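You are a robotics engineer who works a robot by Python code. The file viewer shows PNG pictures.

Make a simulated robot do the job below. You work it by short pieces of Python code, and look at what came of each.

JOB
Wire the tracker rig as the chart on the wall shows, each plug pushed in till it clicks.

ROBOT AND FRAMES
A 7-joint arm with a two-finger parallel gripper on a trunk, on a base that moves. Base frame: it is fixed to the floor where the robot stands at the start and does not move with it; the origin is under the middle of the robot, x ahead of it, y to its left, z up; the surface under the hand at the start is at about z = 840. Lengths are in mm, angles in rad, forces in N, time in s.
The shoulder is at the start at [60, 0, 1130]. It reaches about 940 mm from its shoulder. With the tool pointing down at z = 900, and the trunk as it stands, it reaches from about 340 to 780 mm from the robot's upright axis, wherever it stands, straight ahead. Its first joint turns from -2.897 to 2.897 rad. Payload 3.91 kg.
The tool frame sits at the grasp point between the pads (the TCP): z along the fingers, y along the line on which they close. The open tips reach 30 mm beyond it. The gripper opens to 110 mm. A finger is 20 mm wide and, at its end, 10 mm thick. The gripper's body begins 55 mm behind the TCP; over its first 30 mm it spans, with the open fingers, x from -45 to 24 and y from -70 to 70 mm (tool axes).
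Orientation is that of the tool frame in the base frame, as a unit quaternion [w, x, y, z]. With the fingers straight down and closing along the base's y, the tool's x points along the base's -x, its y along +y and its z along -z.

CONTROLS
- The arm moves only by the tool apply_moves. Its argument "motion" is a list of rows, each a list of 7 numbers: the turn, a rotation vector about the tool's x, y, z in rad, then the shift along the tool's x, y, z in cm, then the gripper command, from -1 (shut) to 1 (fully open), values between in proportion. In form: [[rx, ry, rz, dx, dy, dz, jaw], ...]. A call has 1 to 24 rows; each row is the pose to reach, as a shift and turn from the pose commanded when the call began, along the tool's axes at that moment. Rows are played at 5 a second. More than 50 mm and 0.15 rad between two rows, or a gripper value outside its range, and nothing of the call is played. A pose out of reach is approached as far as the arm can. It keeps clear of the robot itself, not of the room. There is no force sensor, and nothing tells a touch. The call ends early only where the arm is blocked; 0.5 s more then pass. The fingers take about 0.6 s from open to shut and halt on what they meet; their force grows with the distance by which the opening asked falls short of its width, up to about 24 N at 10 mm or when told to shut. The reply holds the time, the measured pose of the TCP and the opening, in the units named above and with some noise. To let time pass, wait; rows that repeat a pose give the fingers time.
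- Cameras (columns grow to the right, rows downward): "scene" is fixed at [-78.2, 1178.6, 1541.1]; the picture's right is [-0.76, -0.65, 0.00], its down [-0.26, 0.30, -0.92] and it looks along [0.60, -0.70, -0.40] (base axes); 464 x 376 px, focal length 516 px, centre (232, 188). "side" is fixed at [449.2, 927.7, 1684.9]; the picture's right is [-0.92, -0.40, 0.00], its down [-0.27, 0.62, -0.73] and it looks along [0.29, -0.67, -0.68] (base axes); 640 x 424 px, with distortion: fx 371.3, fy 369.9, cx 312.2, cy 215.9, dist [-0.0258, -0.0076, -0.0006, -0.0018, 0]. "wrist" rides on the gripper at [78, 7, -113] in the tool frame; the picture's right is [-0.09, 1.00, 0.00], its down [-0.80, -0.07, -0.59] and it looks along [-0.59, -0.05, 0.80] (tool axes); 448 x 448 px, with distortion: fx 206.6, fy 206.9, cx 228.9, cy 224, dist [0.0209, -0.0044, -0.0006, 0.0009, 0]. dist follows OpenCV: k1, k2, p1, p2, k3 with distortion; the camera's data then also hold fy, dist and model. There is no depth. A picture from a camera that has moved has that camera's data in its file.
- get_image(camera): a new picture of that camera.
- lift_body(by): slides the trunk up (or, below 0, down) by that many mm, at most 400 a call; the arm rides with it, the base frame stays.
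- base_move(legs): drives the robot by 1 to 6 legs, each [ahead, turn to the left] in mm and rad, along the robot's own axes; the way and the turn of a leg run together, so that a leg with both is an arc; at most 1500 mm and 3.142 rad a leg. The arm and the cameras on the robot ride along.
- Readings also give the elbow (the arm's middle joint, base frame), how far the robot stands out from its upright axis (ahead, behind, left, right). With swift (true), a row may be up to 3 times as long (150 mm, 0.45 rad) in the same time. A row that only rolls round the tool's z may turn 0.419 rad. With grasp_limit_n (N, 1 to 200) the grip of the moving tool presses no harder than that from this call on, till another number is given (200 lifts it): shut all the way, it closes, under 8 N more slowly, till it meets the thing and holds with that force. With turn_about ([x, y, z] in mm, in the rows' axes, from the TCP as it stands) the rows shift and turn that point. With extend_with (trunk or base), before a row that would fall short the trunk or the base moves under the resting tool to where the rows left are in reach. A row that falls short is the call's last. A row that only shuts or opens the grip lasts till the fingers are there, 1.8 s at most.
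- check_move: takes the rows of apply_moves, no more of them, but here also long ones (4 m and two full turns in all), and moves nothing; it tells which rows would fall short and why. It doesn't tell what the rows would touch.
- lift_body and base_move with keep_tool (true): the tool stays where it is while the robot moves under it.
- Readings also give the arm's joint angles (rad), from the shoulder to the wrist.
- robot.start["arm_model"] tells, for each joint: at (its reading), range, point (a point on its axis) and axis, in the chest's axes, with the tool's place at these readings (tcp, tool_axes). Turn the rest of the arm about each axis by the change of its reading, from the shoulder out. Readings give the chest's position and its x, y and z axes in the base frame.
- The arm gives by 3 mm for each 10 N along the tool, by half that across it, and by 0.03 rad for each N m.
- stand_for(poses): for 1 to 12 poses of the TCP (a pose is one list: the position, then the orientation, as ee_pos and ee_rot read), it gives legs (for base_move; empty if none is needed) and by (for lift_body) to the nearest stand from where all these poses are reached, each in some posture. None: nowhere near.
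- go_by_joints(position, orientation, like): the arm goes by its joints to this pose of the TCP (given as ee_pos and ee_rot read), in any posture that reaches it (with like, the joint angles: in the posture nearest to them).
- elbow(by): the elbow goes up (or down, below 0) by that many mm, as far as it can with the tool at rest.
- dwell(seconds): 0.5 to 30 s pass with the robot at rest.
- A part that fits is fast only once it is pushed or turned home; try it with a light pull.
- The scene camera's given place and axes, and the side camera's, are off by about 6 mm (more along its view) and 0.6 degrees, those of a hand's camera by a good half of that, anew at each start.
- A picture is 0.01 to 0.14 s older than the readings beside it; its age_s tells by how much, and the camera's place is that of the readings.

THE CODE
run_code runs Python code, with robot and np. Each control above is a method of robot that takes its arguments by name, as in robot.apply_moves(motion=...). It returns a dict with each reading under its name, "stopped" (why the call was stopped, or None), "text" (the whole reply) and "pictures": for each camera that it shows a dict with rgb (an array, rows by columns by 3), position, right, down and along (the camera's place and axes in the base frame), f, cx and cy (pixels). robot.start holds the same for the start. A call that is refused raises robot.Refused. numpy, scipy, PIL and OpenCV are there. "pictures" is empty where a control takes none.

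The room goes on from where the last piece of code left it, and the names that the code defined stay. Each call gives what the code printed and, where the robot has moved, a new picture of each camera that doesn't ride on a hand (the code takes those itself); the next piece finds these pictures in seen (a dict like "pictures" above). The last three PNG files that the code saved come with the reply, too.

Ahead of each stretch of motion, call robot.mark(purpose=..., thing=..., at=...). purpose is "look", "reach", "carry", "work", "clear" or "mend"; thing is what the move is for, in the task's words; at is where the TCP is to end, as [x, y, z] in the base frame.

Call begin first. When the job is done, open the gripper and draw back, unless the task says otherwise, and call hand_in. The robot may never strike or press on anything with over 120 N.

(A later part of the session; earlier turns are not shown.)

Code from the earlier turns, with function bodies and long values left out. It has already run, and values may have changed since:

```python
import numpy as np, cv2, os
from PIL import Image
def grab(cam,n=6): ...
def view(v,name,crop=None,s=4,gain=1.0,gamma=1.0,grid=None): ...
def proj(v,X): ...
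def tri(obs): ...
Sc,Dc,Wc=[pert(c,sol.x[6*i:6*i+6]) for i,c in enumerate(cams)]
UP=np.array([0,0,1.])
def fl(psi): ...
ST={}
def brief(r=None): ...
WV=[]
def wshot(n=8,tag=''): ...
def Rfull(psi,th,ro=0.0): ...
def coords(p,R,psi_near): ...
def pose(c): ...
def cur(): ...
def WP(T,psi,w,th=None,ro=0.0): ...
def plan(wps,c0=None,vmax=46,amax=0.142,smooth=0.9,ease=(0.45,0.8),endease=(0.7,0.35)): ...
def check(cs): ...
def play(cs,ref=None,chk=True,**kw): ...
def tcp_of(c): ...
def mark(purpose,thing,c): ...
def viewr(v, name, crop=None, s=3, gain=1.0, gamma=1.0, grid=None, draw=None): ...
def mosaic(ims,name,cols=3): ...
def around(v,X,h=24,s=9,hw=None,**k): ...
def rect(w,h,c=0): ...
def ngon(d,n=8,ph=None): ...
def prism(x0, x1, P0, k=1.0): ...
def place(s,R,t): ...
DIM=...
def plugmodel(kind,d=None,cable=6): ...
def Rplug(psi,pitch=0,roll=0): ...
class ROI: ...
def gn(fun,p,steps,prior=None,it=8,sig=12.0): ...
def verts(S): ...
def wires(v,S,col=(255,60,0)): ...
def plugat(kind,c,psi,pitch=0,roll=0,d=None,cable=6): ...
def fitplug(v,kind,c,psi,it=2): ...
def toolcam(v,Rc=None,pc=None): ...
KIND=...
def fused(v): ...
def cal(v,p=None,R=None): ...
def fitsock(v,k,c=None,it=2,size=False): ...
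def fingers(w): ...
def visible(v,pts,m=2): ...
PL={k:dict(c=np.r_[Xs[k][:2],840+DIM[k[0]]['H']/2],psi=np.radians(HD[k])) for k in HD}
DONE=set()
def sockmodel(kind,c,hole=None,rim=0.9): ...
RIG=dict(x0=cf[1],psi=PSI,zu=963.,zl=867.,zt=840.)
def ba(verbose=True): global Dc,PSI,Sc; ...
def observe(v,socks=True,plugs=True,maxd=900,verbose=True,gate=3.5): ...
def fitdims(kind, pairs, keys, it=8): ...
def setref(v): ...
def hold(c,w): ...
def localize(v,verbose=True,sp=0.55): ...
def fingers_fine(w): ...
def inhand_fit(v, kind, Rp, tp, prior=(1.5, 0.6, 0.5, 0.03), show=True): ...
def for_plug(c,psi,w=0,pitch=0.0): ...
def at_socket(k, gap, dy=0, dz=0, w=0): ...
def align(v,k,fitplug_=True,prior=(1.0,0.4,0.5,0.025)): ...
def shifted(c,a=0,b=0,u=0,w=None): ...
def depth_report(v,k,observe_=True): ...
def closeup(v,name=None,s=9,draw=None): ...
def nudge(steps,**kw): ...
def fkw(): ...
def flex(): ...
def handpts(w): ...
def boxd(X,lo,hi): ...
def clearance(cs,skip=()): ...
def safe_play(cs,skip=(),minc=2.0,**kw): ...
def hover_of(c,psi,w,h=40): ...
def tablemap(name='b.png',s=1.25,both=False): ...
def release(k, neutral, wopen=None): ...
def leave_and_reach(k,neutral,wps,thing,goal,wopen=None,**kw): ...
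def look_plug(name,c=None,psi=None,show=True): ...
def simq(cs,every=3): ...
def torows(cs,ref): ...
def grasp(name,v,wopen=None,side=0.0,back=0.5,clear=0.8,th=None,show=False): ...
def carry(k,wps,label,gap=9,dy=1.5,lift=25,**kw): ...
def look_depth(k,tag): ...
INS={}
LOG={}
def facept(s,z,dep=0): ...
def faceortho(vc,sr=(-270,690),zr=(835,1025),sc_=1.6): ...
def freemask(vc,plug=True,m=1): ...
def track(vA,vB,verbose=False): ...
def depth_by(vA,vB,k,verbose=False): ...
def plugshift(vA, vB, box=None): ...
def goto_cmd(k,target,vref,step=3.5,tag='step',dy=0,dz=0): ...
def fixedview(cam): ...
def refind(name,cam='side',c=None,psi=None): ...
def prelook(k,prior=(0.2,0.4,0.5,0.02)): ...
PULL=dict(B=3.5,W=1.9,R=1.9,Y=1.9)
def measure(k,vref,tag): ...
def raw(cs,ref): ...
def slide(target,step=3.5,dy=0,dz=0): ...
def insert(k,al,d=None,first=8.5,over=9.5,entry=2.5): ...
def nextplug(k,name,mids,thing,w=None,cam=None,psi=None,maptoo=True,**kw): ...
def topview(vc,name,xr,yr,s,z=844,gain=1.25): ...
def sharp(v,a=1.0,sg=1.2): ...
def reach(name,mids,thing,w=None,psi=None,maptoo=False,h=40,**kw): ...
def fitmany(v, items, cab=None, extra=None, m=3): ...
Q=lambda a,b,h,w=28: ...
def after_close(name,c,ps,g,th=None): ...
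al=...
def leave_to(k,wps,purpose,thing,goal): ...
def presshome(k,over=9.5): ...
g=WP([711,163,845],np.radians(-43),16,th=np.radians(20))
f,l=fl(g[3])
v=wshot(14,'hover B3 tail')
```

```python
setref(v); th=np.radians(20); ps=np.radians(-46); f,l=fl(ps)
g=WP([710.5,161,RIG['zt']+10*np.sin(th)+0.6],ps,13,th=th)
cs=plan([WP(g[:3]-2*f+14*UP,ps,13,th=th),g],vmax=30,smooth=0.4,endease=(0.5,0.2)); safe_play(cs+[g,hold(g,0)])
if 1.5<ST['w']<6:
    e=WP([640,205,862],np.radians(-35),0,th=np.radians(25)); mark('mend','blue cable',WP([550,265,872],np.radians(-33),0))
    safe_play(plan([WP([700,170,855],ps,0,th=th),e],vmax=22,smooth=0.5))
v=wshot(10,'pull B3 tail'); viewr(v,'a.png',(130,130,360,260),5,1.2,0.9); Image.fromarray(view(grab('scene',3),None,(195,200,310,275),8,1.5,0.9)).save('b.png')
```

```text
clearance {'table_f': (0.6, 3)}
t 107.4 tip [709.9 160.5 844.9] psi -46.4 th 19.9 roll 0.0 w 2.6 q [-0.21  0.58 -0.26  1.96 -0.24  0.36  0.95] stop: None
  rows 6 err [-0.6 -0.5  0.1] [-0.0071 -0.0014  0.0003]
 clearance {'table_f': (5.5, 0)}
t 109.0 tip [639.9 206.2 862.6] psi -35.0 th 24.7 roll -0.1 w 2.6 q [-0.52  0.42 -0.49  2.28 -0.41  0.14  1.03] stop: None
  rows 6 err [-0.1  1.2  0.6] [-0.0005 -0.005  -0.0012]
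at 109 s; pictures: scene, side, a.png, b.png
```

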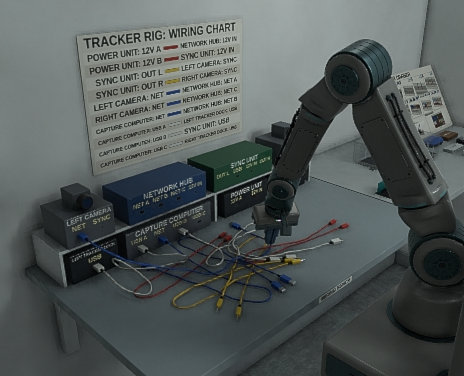

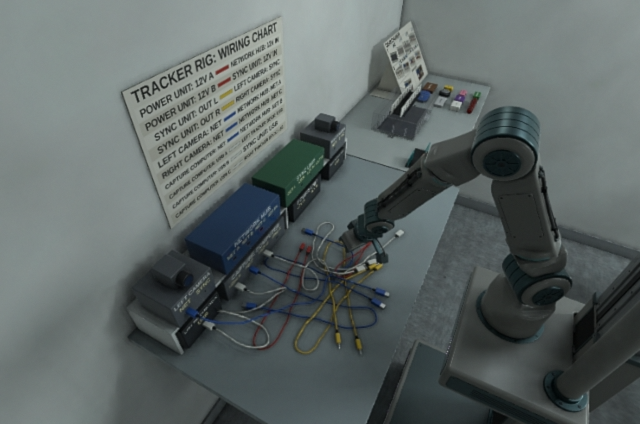

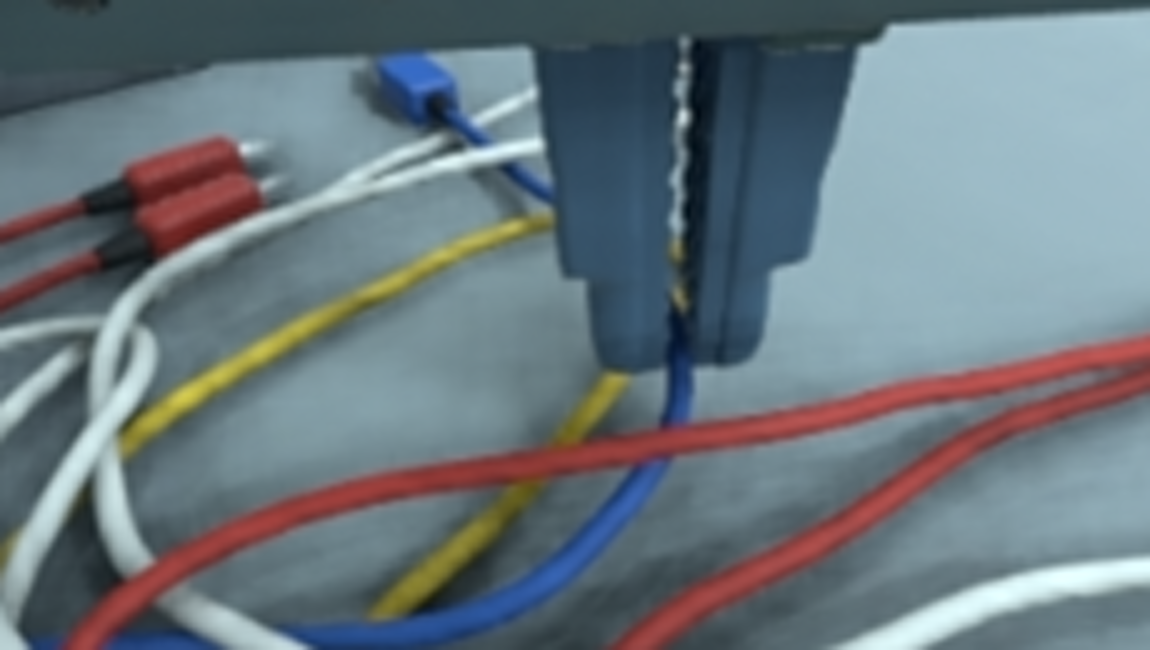

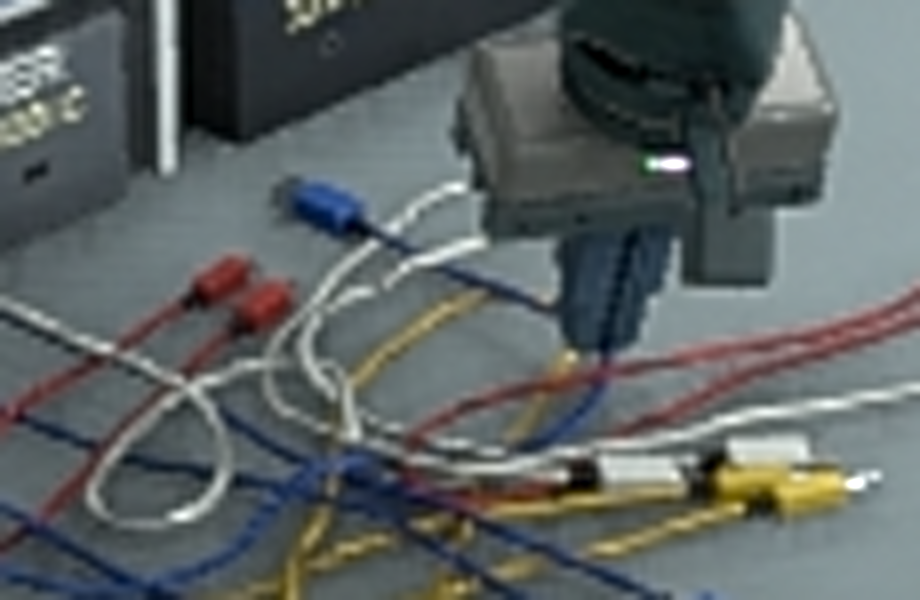

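```python
e=WP([553,258,880],np.radians(-30),0,th=np.radians(15))
safe_play(plan([WP([628,213,878],np.radians(-33),0,th=np.radians(22)),e],vmax=20,smooth=0.5))
v=wshot(10,'pull B3 tail'); viewr(v,'a.png',(110,110,360,260),5,1.2,0.9); Image.fromarray(view(grab('scene',3),None,(195,200,310,275),8,1.5,0.9)).save('b.png')
```

```text
clearance {}
t 110.9 tip [552.6 256.1 880.9] psi -29.8 th 15.0 roll 0.1 w 2.6 q [-0.44  0.2  -0.28  2.44 -0.32  0.3   0.9 ] stop: None
  rows 7 err [-0.4 -1.9  0.9] [ 0.0034 -0.0005  0.001 ]
at 111 s; pictures: scene, side, a.png, b.png
```

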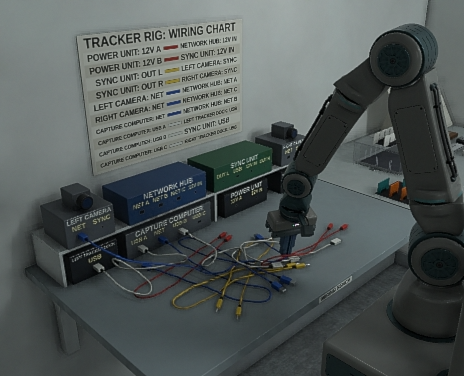

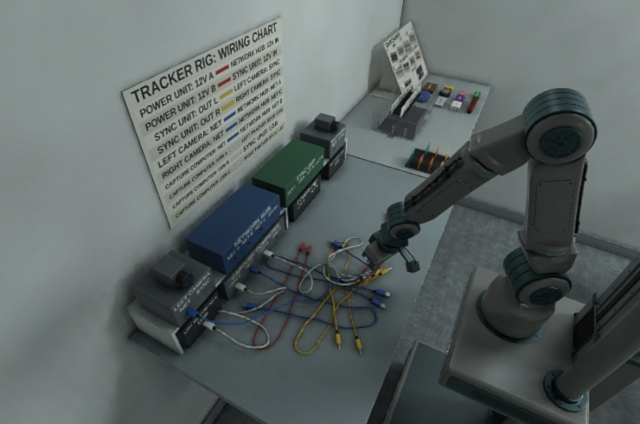

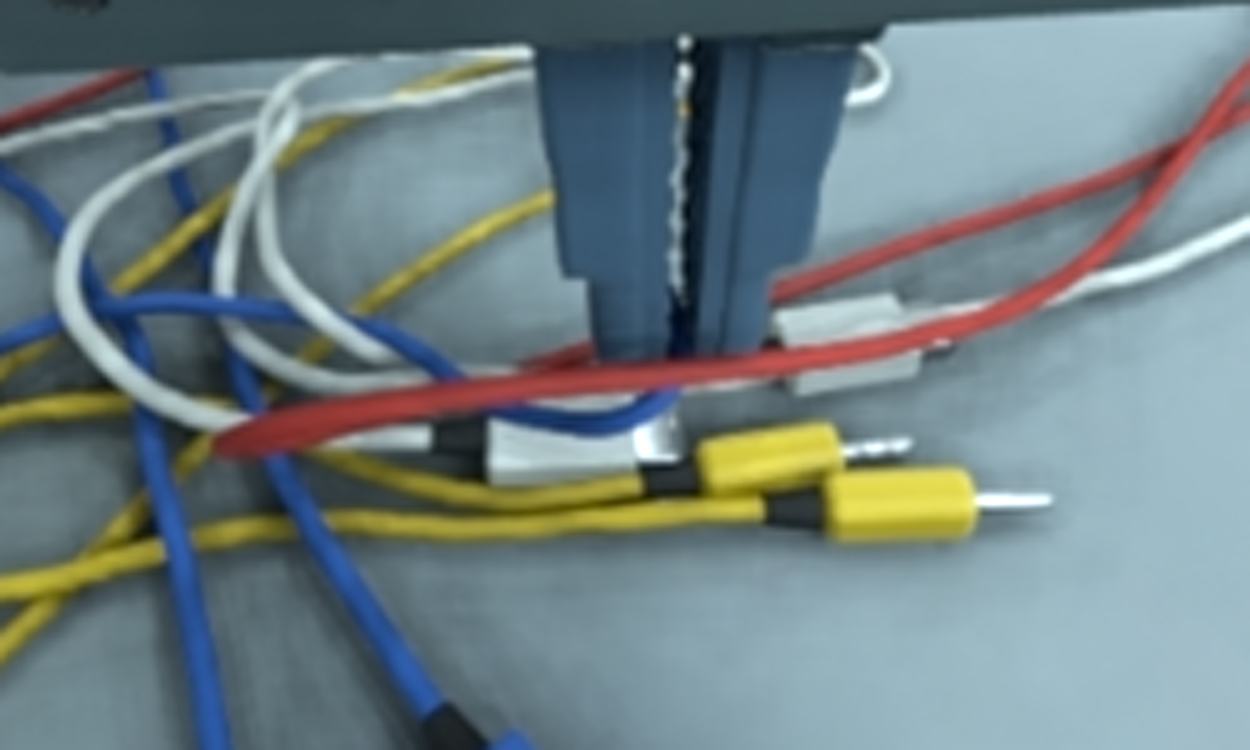

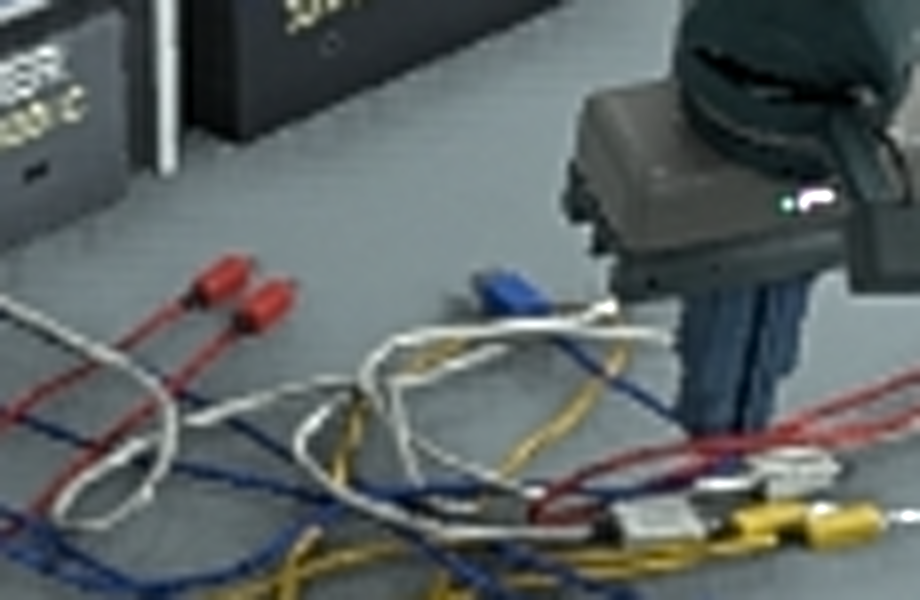

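```python
D1=grab('side',10); S1=grab('scene',10)
view(sharp(D1,0.8),'a.png',(295,222,400,300),13,1.3,1,10); view(sharp(S1,0.2),'b.png',(215,215,320,280),13,1.4,1,10);
```

```text
at 111 s; pictures: a.png, b.png
```

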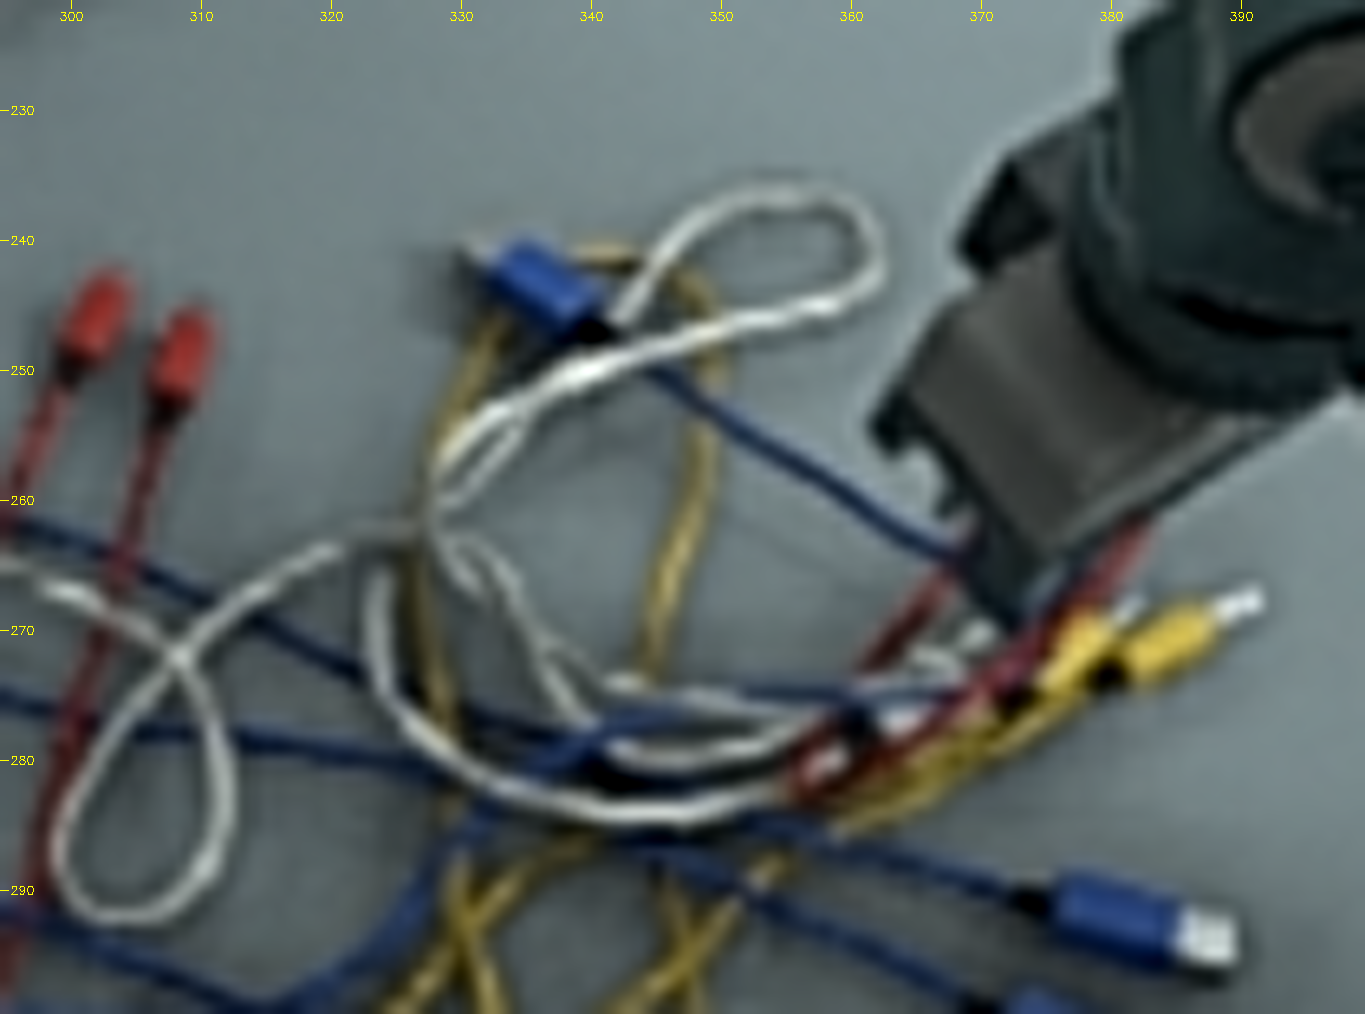

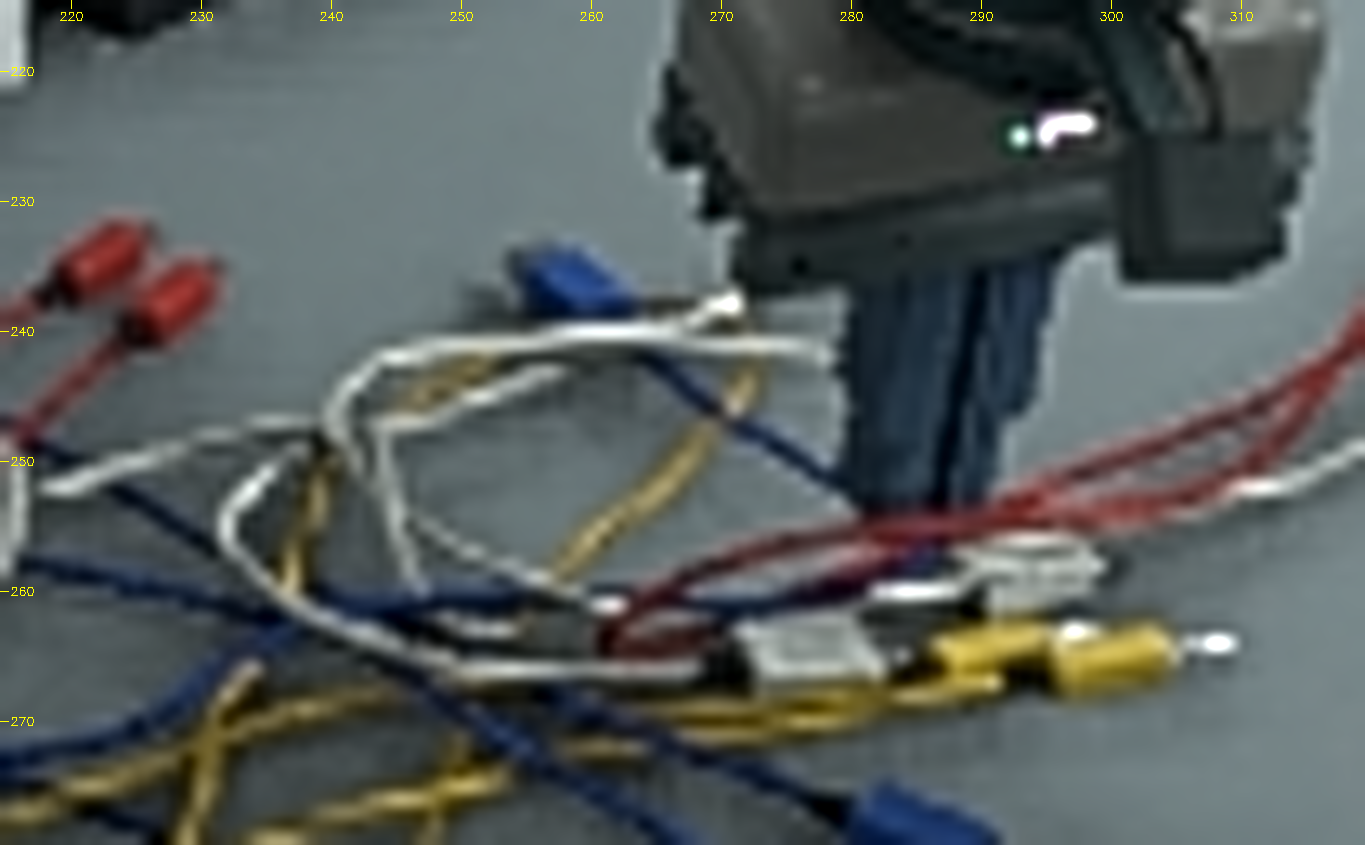

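```python
th=np.radians(12)
e=WP([615,183,866],np.radians(-40),0,th=th); mark('mend','blue cable',e)
safe_play(plan([WP([595,212,878],np.radians(-35),0,th=th),e],vmax=22,smooth=0.5)+[hold(e,0),hold(e,16)])
lk=WP([655,165,935],np.radians(-70),16,th=np.radians(3)); mark('clear','blue cable',lk)
safe_play(plan([WP([615,183,900],np.radians(-42),16,th=th),lk],smooth=0.5))
v=wshot(20,'heap3'); topview(cal(sharp(v,0.7)),'a.png',(490,770),(70,370),4.2,gain=1.1); tablemap(s=1.0)
```

```text
clearance {}
t 113.4 tip [615.4 183.8 865.9] psi -39.9 th 12.2 roll 0.4 w 15.9 q [-0.12  0.37 -0.18  2.21 -0.13  0.38  0.7 ] stop: None
  rows 9 err [ 0.4  0.8 -0.1] [0.0013 0.0032 0.007 ]
 clearance {}
t 115.1 tip [656.1 166.1 933.2] psi -70.1 th 3.3 roll -0.1 w 15.9 q [-0.12  0.4  -0.25  1.89  0.06  0.84  0.99] stop: None
  rows 6 err [ 1.1  1.1 -1.8] [-0.0021  0.0048 -0.0014]
at 115 s; pictures: scene, side, a.png, b.png
```

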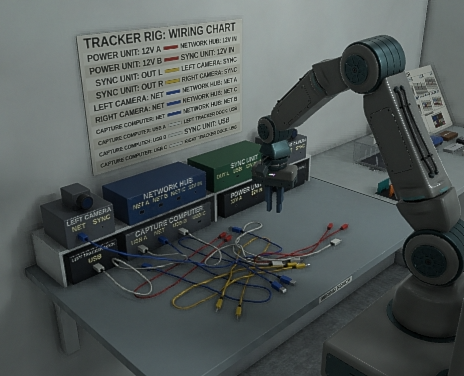

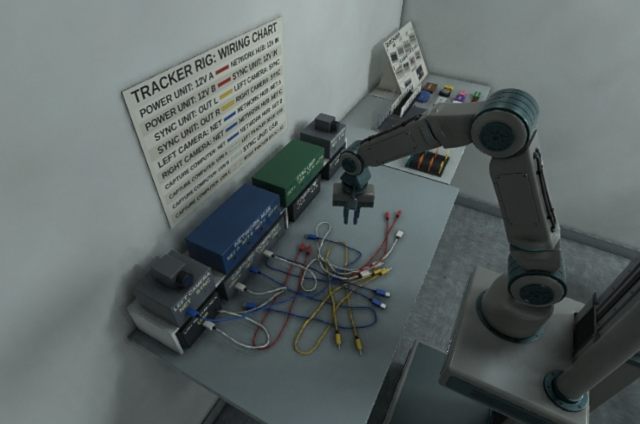

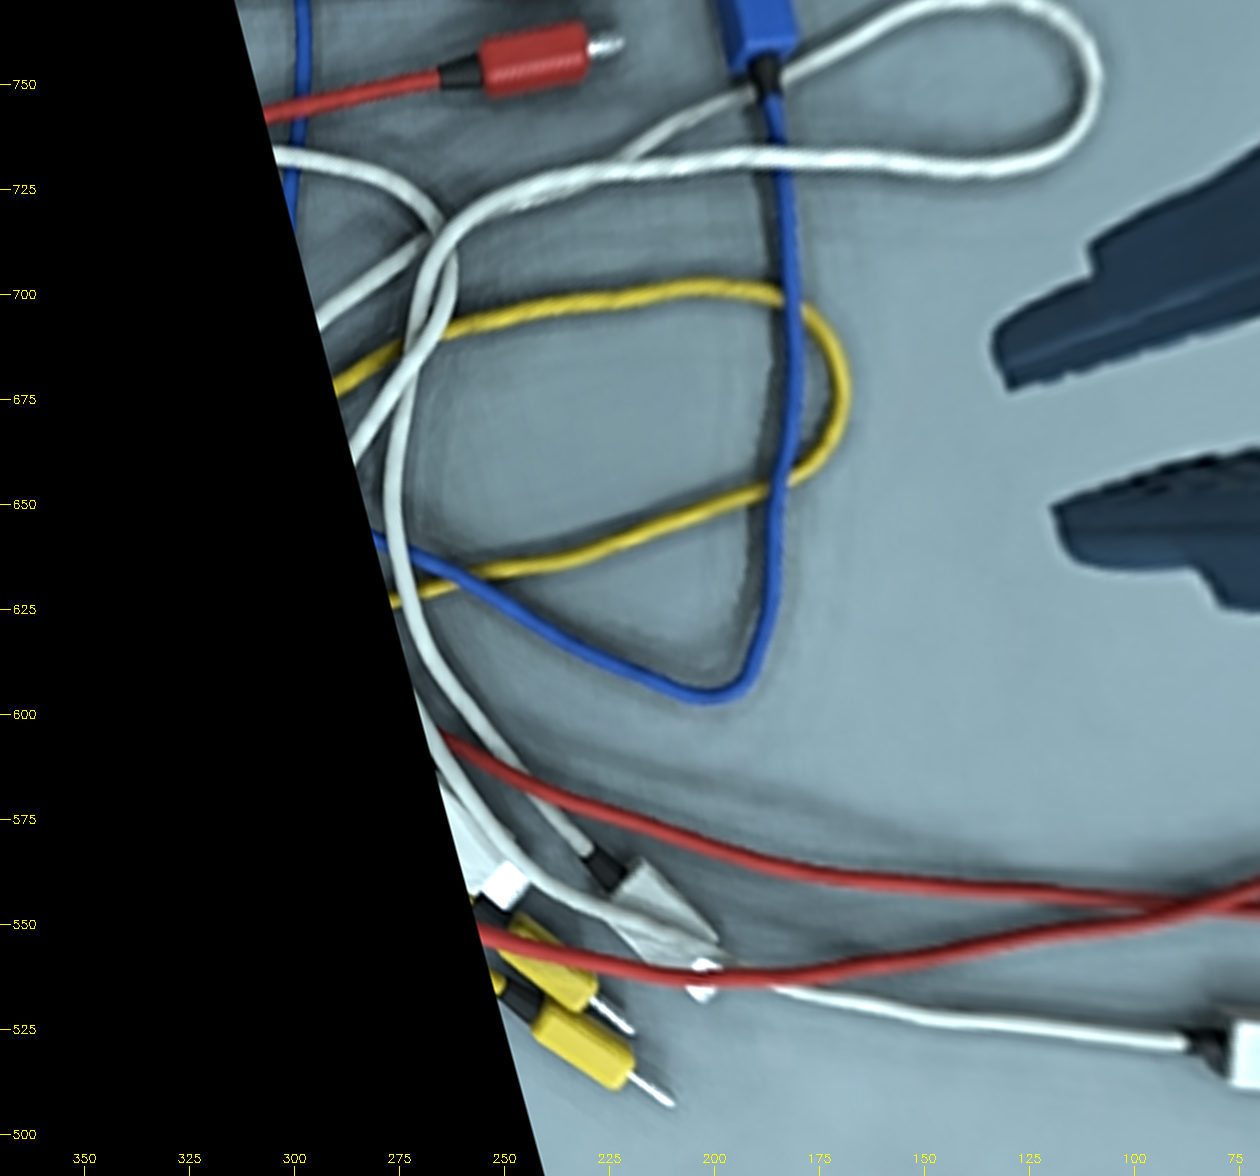

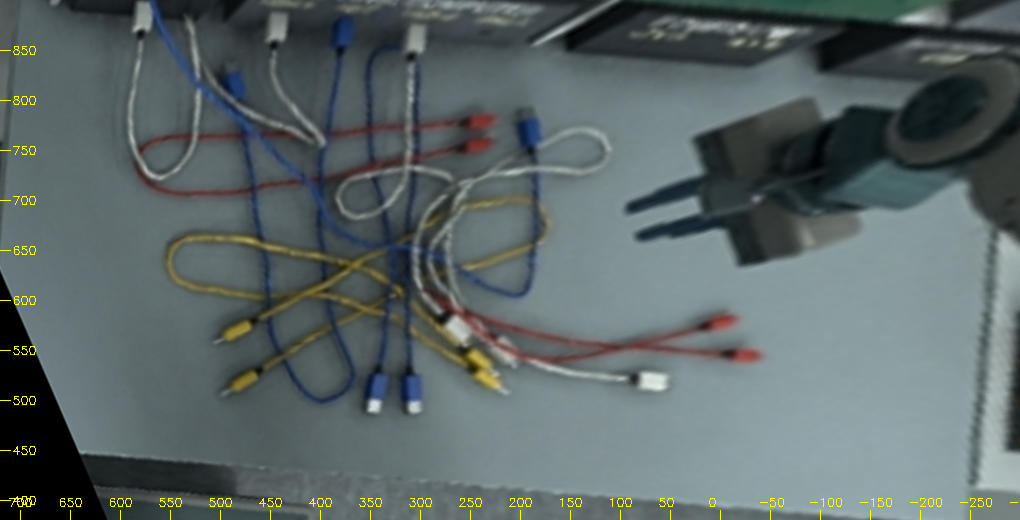

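```python
vc=cal(v); setref(v)
def tracecol(vc,p0,p1,z,col,half=12):
    # lateral place of a coloured cord between two table points, seen on the plane z
    p0=np.r_[p0,z]; p1=np.r_[p1,z]; d=(p1-p0)/np.linalg.norm(p1-p0); n=np.cross(UP,d); t=np.arange(-half,half,0.25); out=[]
    from scipy.ndimage import map_coordinates as mc
    for s in np.linspace(0,1,5):
        uv=proj(vc,p0+(p1-p0)*s+t[:,None]*n); rgb=np.stack([mc(vc['f32'][...,c],[uv[:,1],uv[:,0]],order=1) for c in range(3)],1)
        sc_={'B':rgb[:,2]-rgb[:,0]*0.5-rgb[:,1]*0.5,'R':rgb[:,0]-rgb[:,1],'Y':rgb[:,0]-rgb[:,2],'W':rgb.mean(1)}[col]; w=np.clip(sc_-0.5*(sc_.max()+np.median(sc_)),0,None)
        out.append((p0+(p1-p0)*s+n*(w@t/w.sum()))[:2])
    return np.array(out)
print(np.round(tracecol(vc,[706,182],[725,184],847,'B'),1))
pt=tracecol(vc,[706,182],[725,184],847,'B'); ps=np.radians(4); th=np.radians(35); f,l=fl(ps)
g=WP([716,np.interp(716,pt[:,0],pt[:,1]),RIG['zt']+10*np.sin(th)+0.8],ps,15,th=th); mark('mend','blue cable threaded through the white loop',g)
safe_play(plan([WP(g[:3]-12*f+50*UP,np.radians(-10),15,th=np.radians(28)),WP(g[:3]-4*f+22*UP,ps,15,th=th)],smooth=0.6))
v=wshot(10,'hover B3 cord'); vc=cal(v); pt=tracecol(vc,[706,182],[722,184],847,'B'); print(np.round(pt,1))
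viewr(v,'a.png',(160,130,290,250),7,1.2,0.9,draw=[(proj(vc,np.c_[pt,np.full(5,847)]),(255,255,0))]);
```

```text
[[705.9 182.7]
 [710.7 182.9]
 [715.5 183.2]
 [720.2 183.6]
 [725.  184.1]]
 clearance {}
t 117.9 tip [711.7 182.9 870. ] psi 3.9 th 34.8 roll -0.3 w 15.9 q [ 0.38  0.47  0.29  2.21 -0.38 -0.11  0.09] stop: None
  rows 12 err [-0.3 -0.   0.6] [-0.0021 -0.0036 -0.0045]
[[705.7 184.1]
 [709.8 184.4]
 [713.8 184.7]
 [717.8 185.2]
 [721.8 185.6]]
at 118 s; pictures: scene, side, a.png
```

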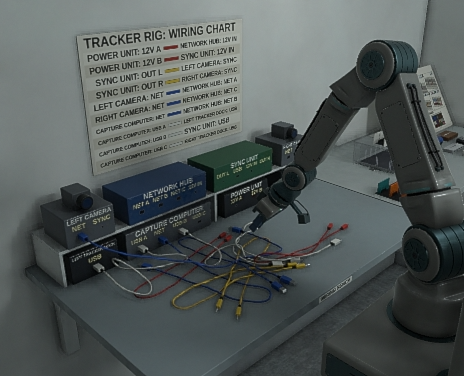

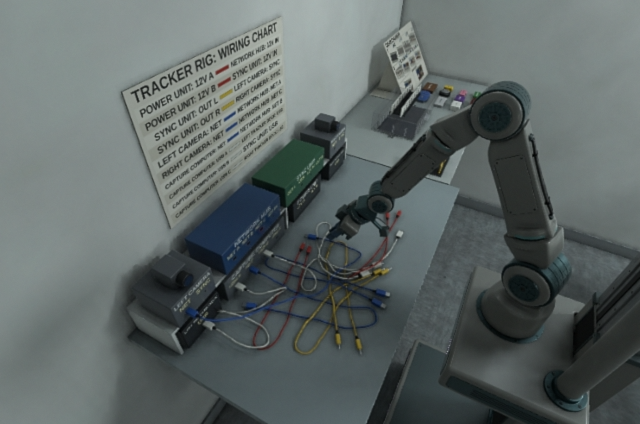

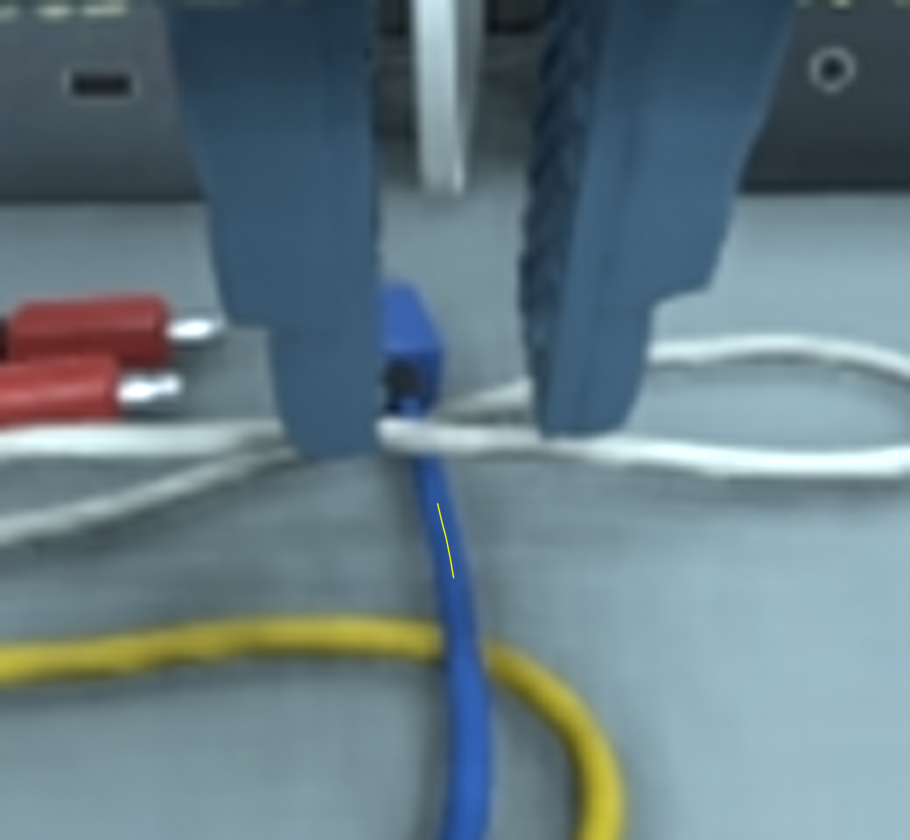

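```python
h3=[u for u in WV if u['tag']=='heap3'][0]; h3c=cal(h3)
rp=lambda x,y,x1,y1,s:np.array([x1-0.5-(x+0.5)/s,y1-0.5-(y+0.5)/s])
Xn,e=tri([(h3c,proj(h3c,[770-158/4.2,370-778/4.2,844])),(vc,rp(420,436,290,250,7))]); print('near',np.round(Xn,1),e)
Xy,e=tri([(h3c,proj(h3c,[770-302/4.2,370-793/4.2,844])),(vc,rp(460,645,290,250,7))]); print('yellow',np.round(Xy,1),e)
x=min(max(Xy[0]+16,Xn[0]-13),716); print(x)
setref(v); g=WP([x,np.interp(x,pt[:,0],pt[:,1]),RIG['zt']+10*np.sin(th)+0.8],np.radians(5),15,th=th)
safe_play(plan([g],vmax=15)+[g,hold(g,0)])
if 1.5<ST['w']<6:
    safe_play(plan([WP(g[:3]+[0,0,20],g[3],0,th=np.radians(28)),WP([705,180,915],g[3],0,th=np.radians(-22)),WP([660,165,925],np.radians(-5),0,th=np.radians(-25))],vmax=22,smooth=0.6))
v=wshot(10,'lift B3a'); D1=grab('side',4); S1=grab('scene',4)
mosaic([view(sharp(D1,0.6),None,(295,195,385,275),7,1.3,1),view(S1,None,(210,190,300,270),7,1.4,1),viewr(v,None,(150,110,300,250),4,1.2,0.9)],'a.png',3)
```

```text
near [728.7 187.4 852.6] [array([ 0. , -0.1]), array([-0.1,  0. ])]
yellow [697.5 182.6 844.6] [array([ 0.1, -1.2]), array([-1.4,  0.8])]
715.7442809287143
 clearance {'table_f': (0.8, 3)}
t 119.8 tip [714.6 184.8 846.6] psi 5.0 th 35.1 roll 0.3 w 3.0 q [ 0.36  0.53  0.27  2.19 -0.39 -0.16  0.07] stop: None
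  rows 6 err [-1.2 -0.2 -0.7] [0.0006 0.0012 0.0058]
 clearance {'table_f': (8.9, 0)}
t 122.6 tip [661.4 164.8 926.1] psi -4.8 th -25.0 roll -0.1 w 2.8 q [ 0.36  0.71  0.41  1.48 -0.26  1.44  0.12] stop: None
  rows 11 err [ 1.4 -0.2  1.1] [ 0.0038  0.0008 -0.0021]
at 123 s; pictures: scene, side, a.png
```

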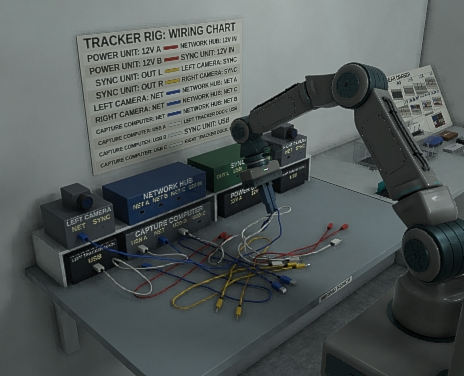

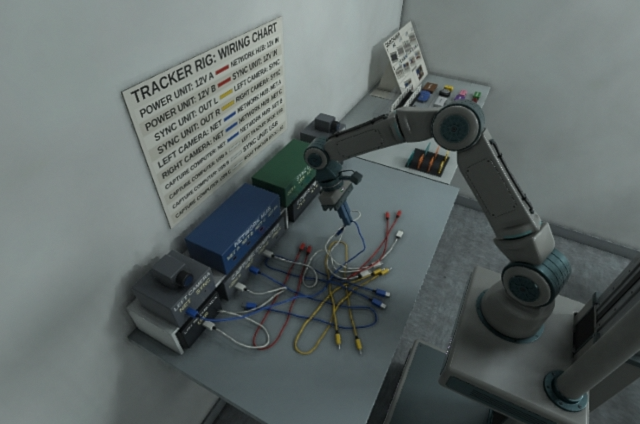

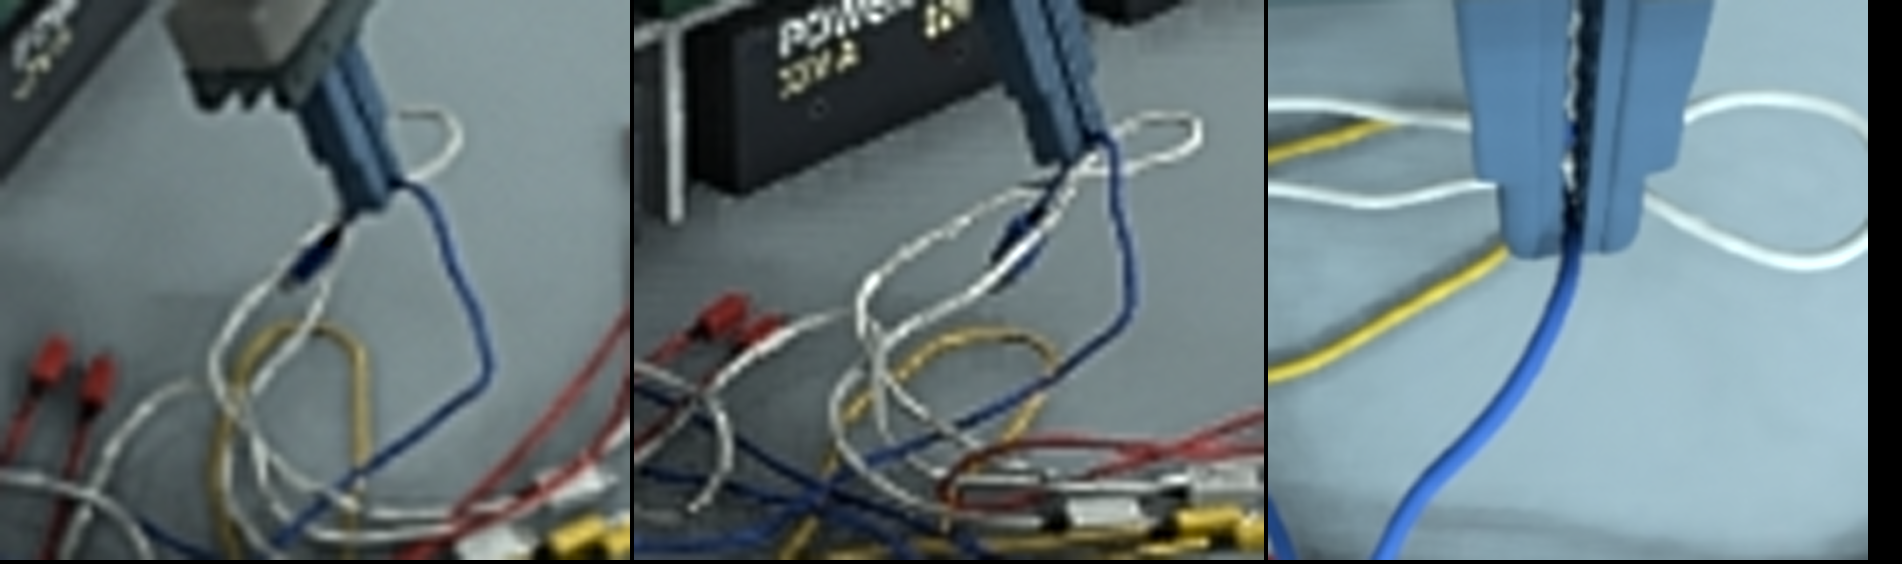

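```python
safe_play(plan([WP([665,185,940],np.radians(-85),0,th=np.radians(-32))],vmax=25))
v=wshot(10,'lift B3a'); D1=grab('side',4); S1=grab('scene',4)
mosaic([view(sharp(D1,0.6),None,(295,195,385,275),7,1.3,1),view(S1,None,(210,190,300,270),7,1.4,1),viewr(v,None,(150,110,300,250),4,1.2,0.9)],'a.png',3)
```

```text
clearance {}
t 125.3 tip [664.3 185.3 938.4] psi -85.3 th -32.3 roll -0.1 w 2.8 q [0.51 0.57 0.28 1.71 0.4  1.15 0.94] stop: None
  rows 12 err [-0.7  0.3 -1.6] [-0.0058 -0.0053 -0.0015]
at 126 s; pictures: scene, side, a.png
```

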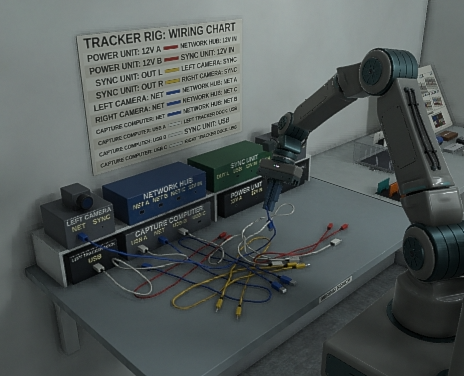

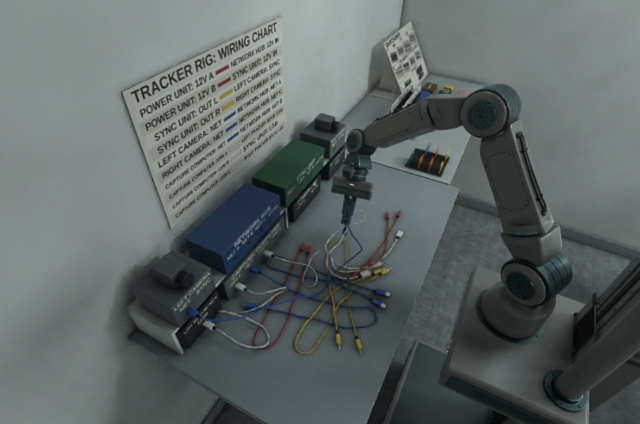

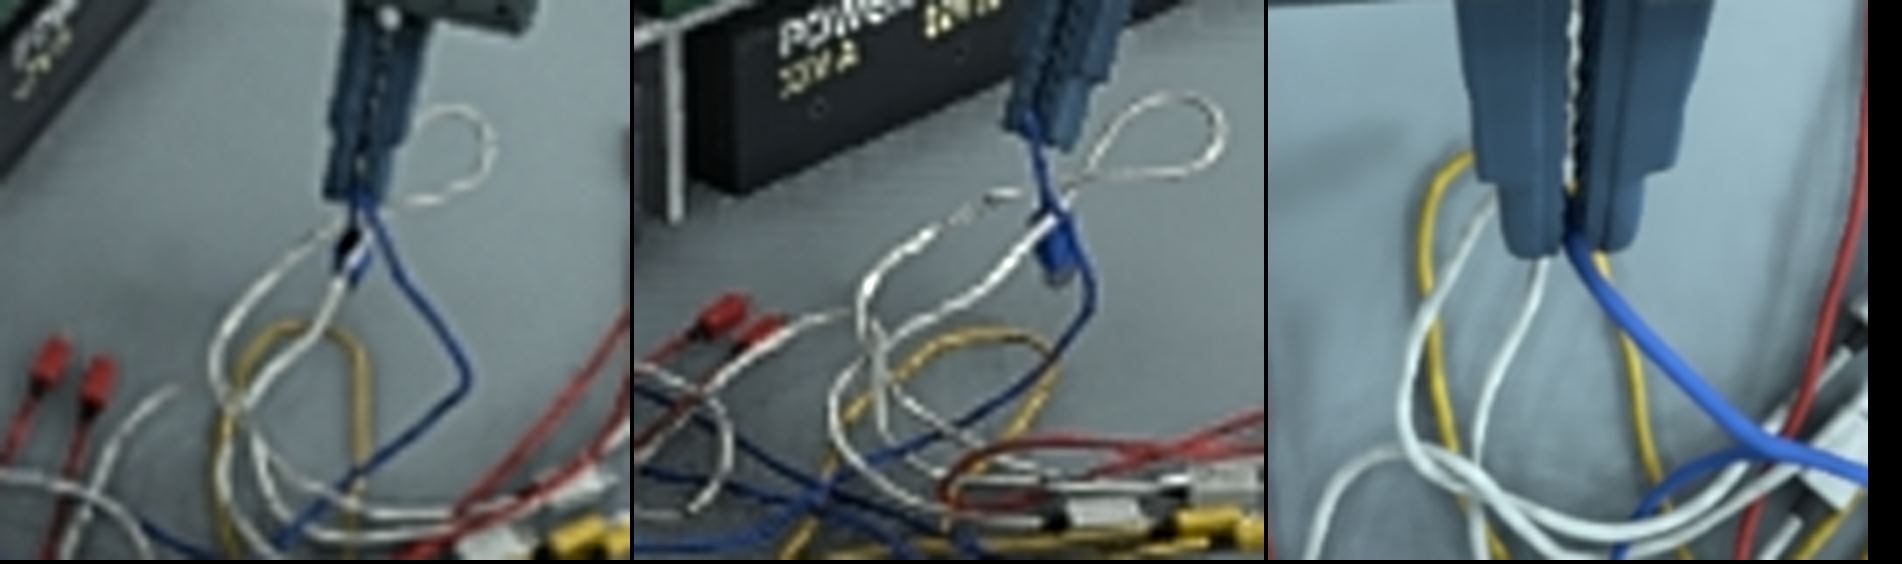

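```python
safe_play(plan([WP([675,228,932],np.radians(-85),0,th=np.radians(-32))],vmax=25,ease=(1,),endease=(1,)))
def three(tag,name='a.png',dc=(295,205,385,285),sc2=(200,195,290,275)):
    v=wshot(8,tag); D1=grab('side',4); S1=grab('scene',4)
    mosaic([view(sharp(D1,0.6),None,dc,7,1.3,1),view(S1,None,sc2,7,1.4,1),viewr(v,None,(150,110,300,250),4,1.2,0.9)],name,3); return v
v=three('lift B3a')
```

```text
clearance {}
t 126.5 tip [675.4 227.6 933. ] psi -85.2 th -31.9 roll 0.2 w 2.8 q [0.44 0.57 0.29 1.74 0.42 1.09 0.99] stop: None
  rows 2 err [ 0.4 -0.4  1. ] [-0.0029  0.0021  0.0035]
at 127 s; pictures: scene, side, a.png
```

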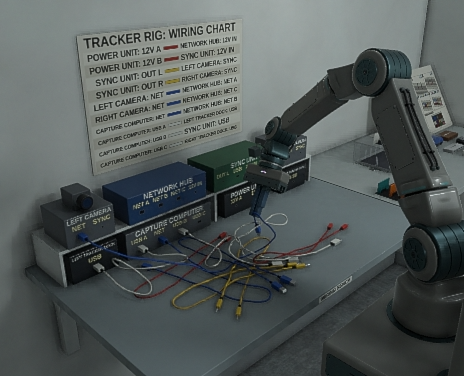

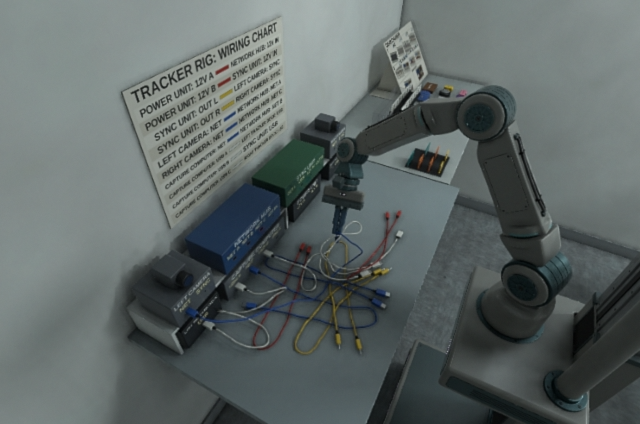

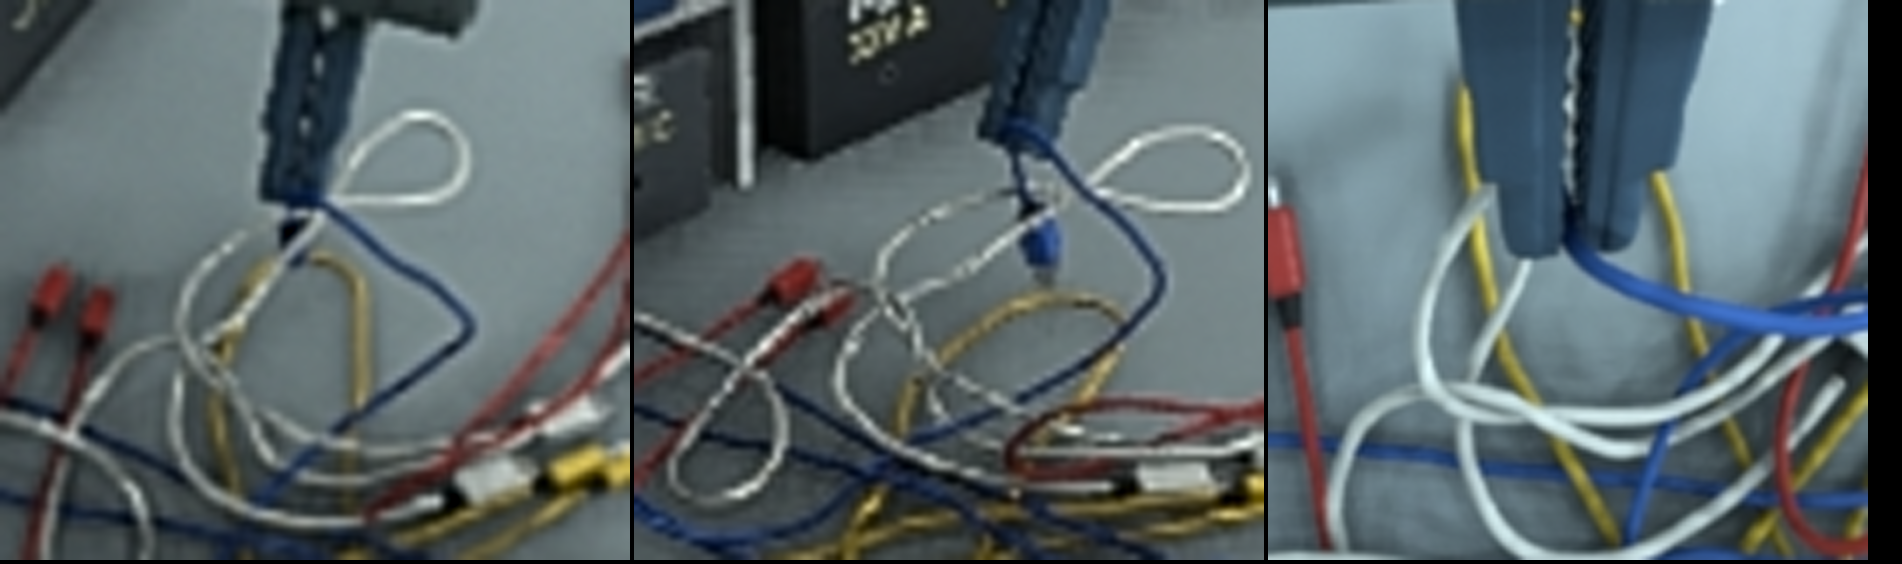

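```python
D1=grab('side',16); S1=grab('scene',16)
mosaic([view(sharp(D1,0.9),None,(316,216,366,266),16,1.4,0.9,10),view(sharp(S1,0.1),None,(230,202,280,252),16,1.5,0.9,10)],'a.png',2)
print(proj(Dc,cur()[:3]),proj(Sc,cur()[:3]))
viewr(WV[-1],'b.png',(180,150,280,250),8,1.3,0.9,10);
```

```text
[336.33436515 233.11310428] [254.03232038 215.66352285]
at 127 s; pictures: a.png, b.png
```

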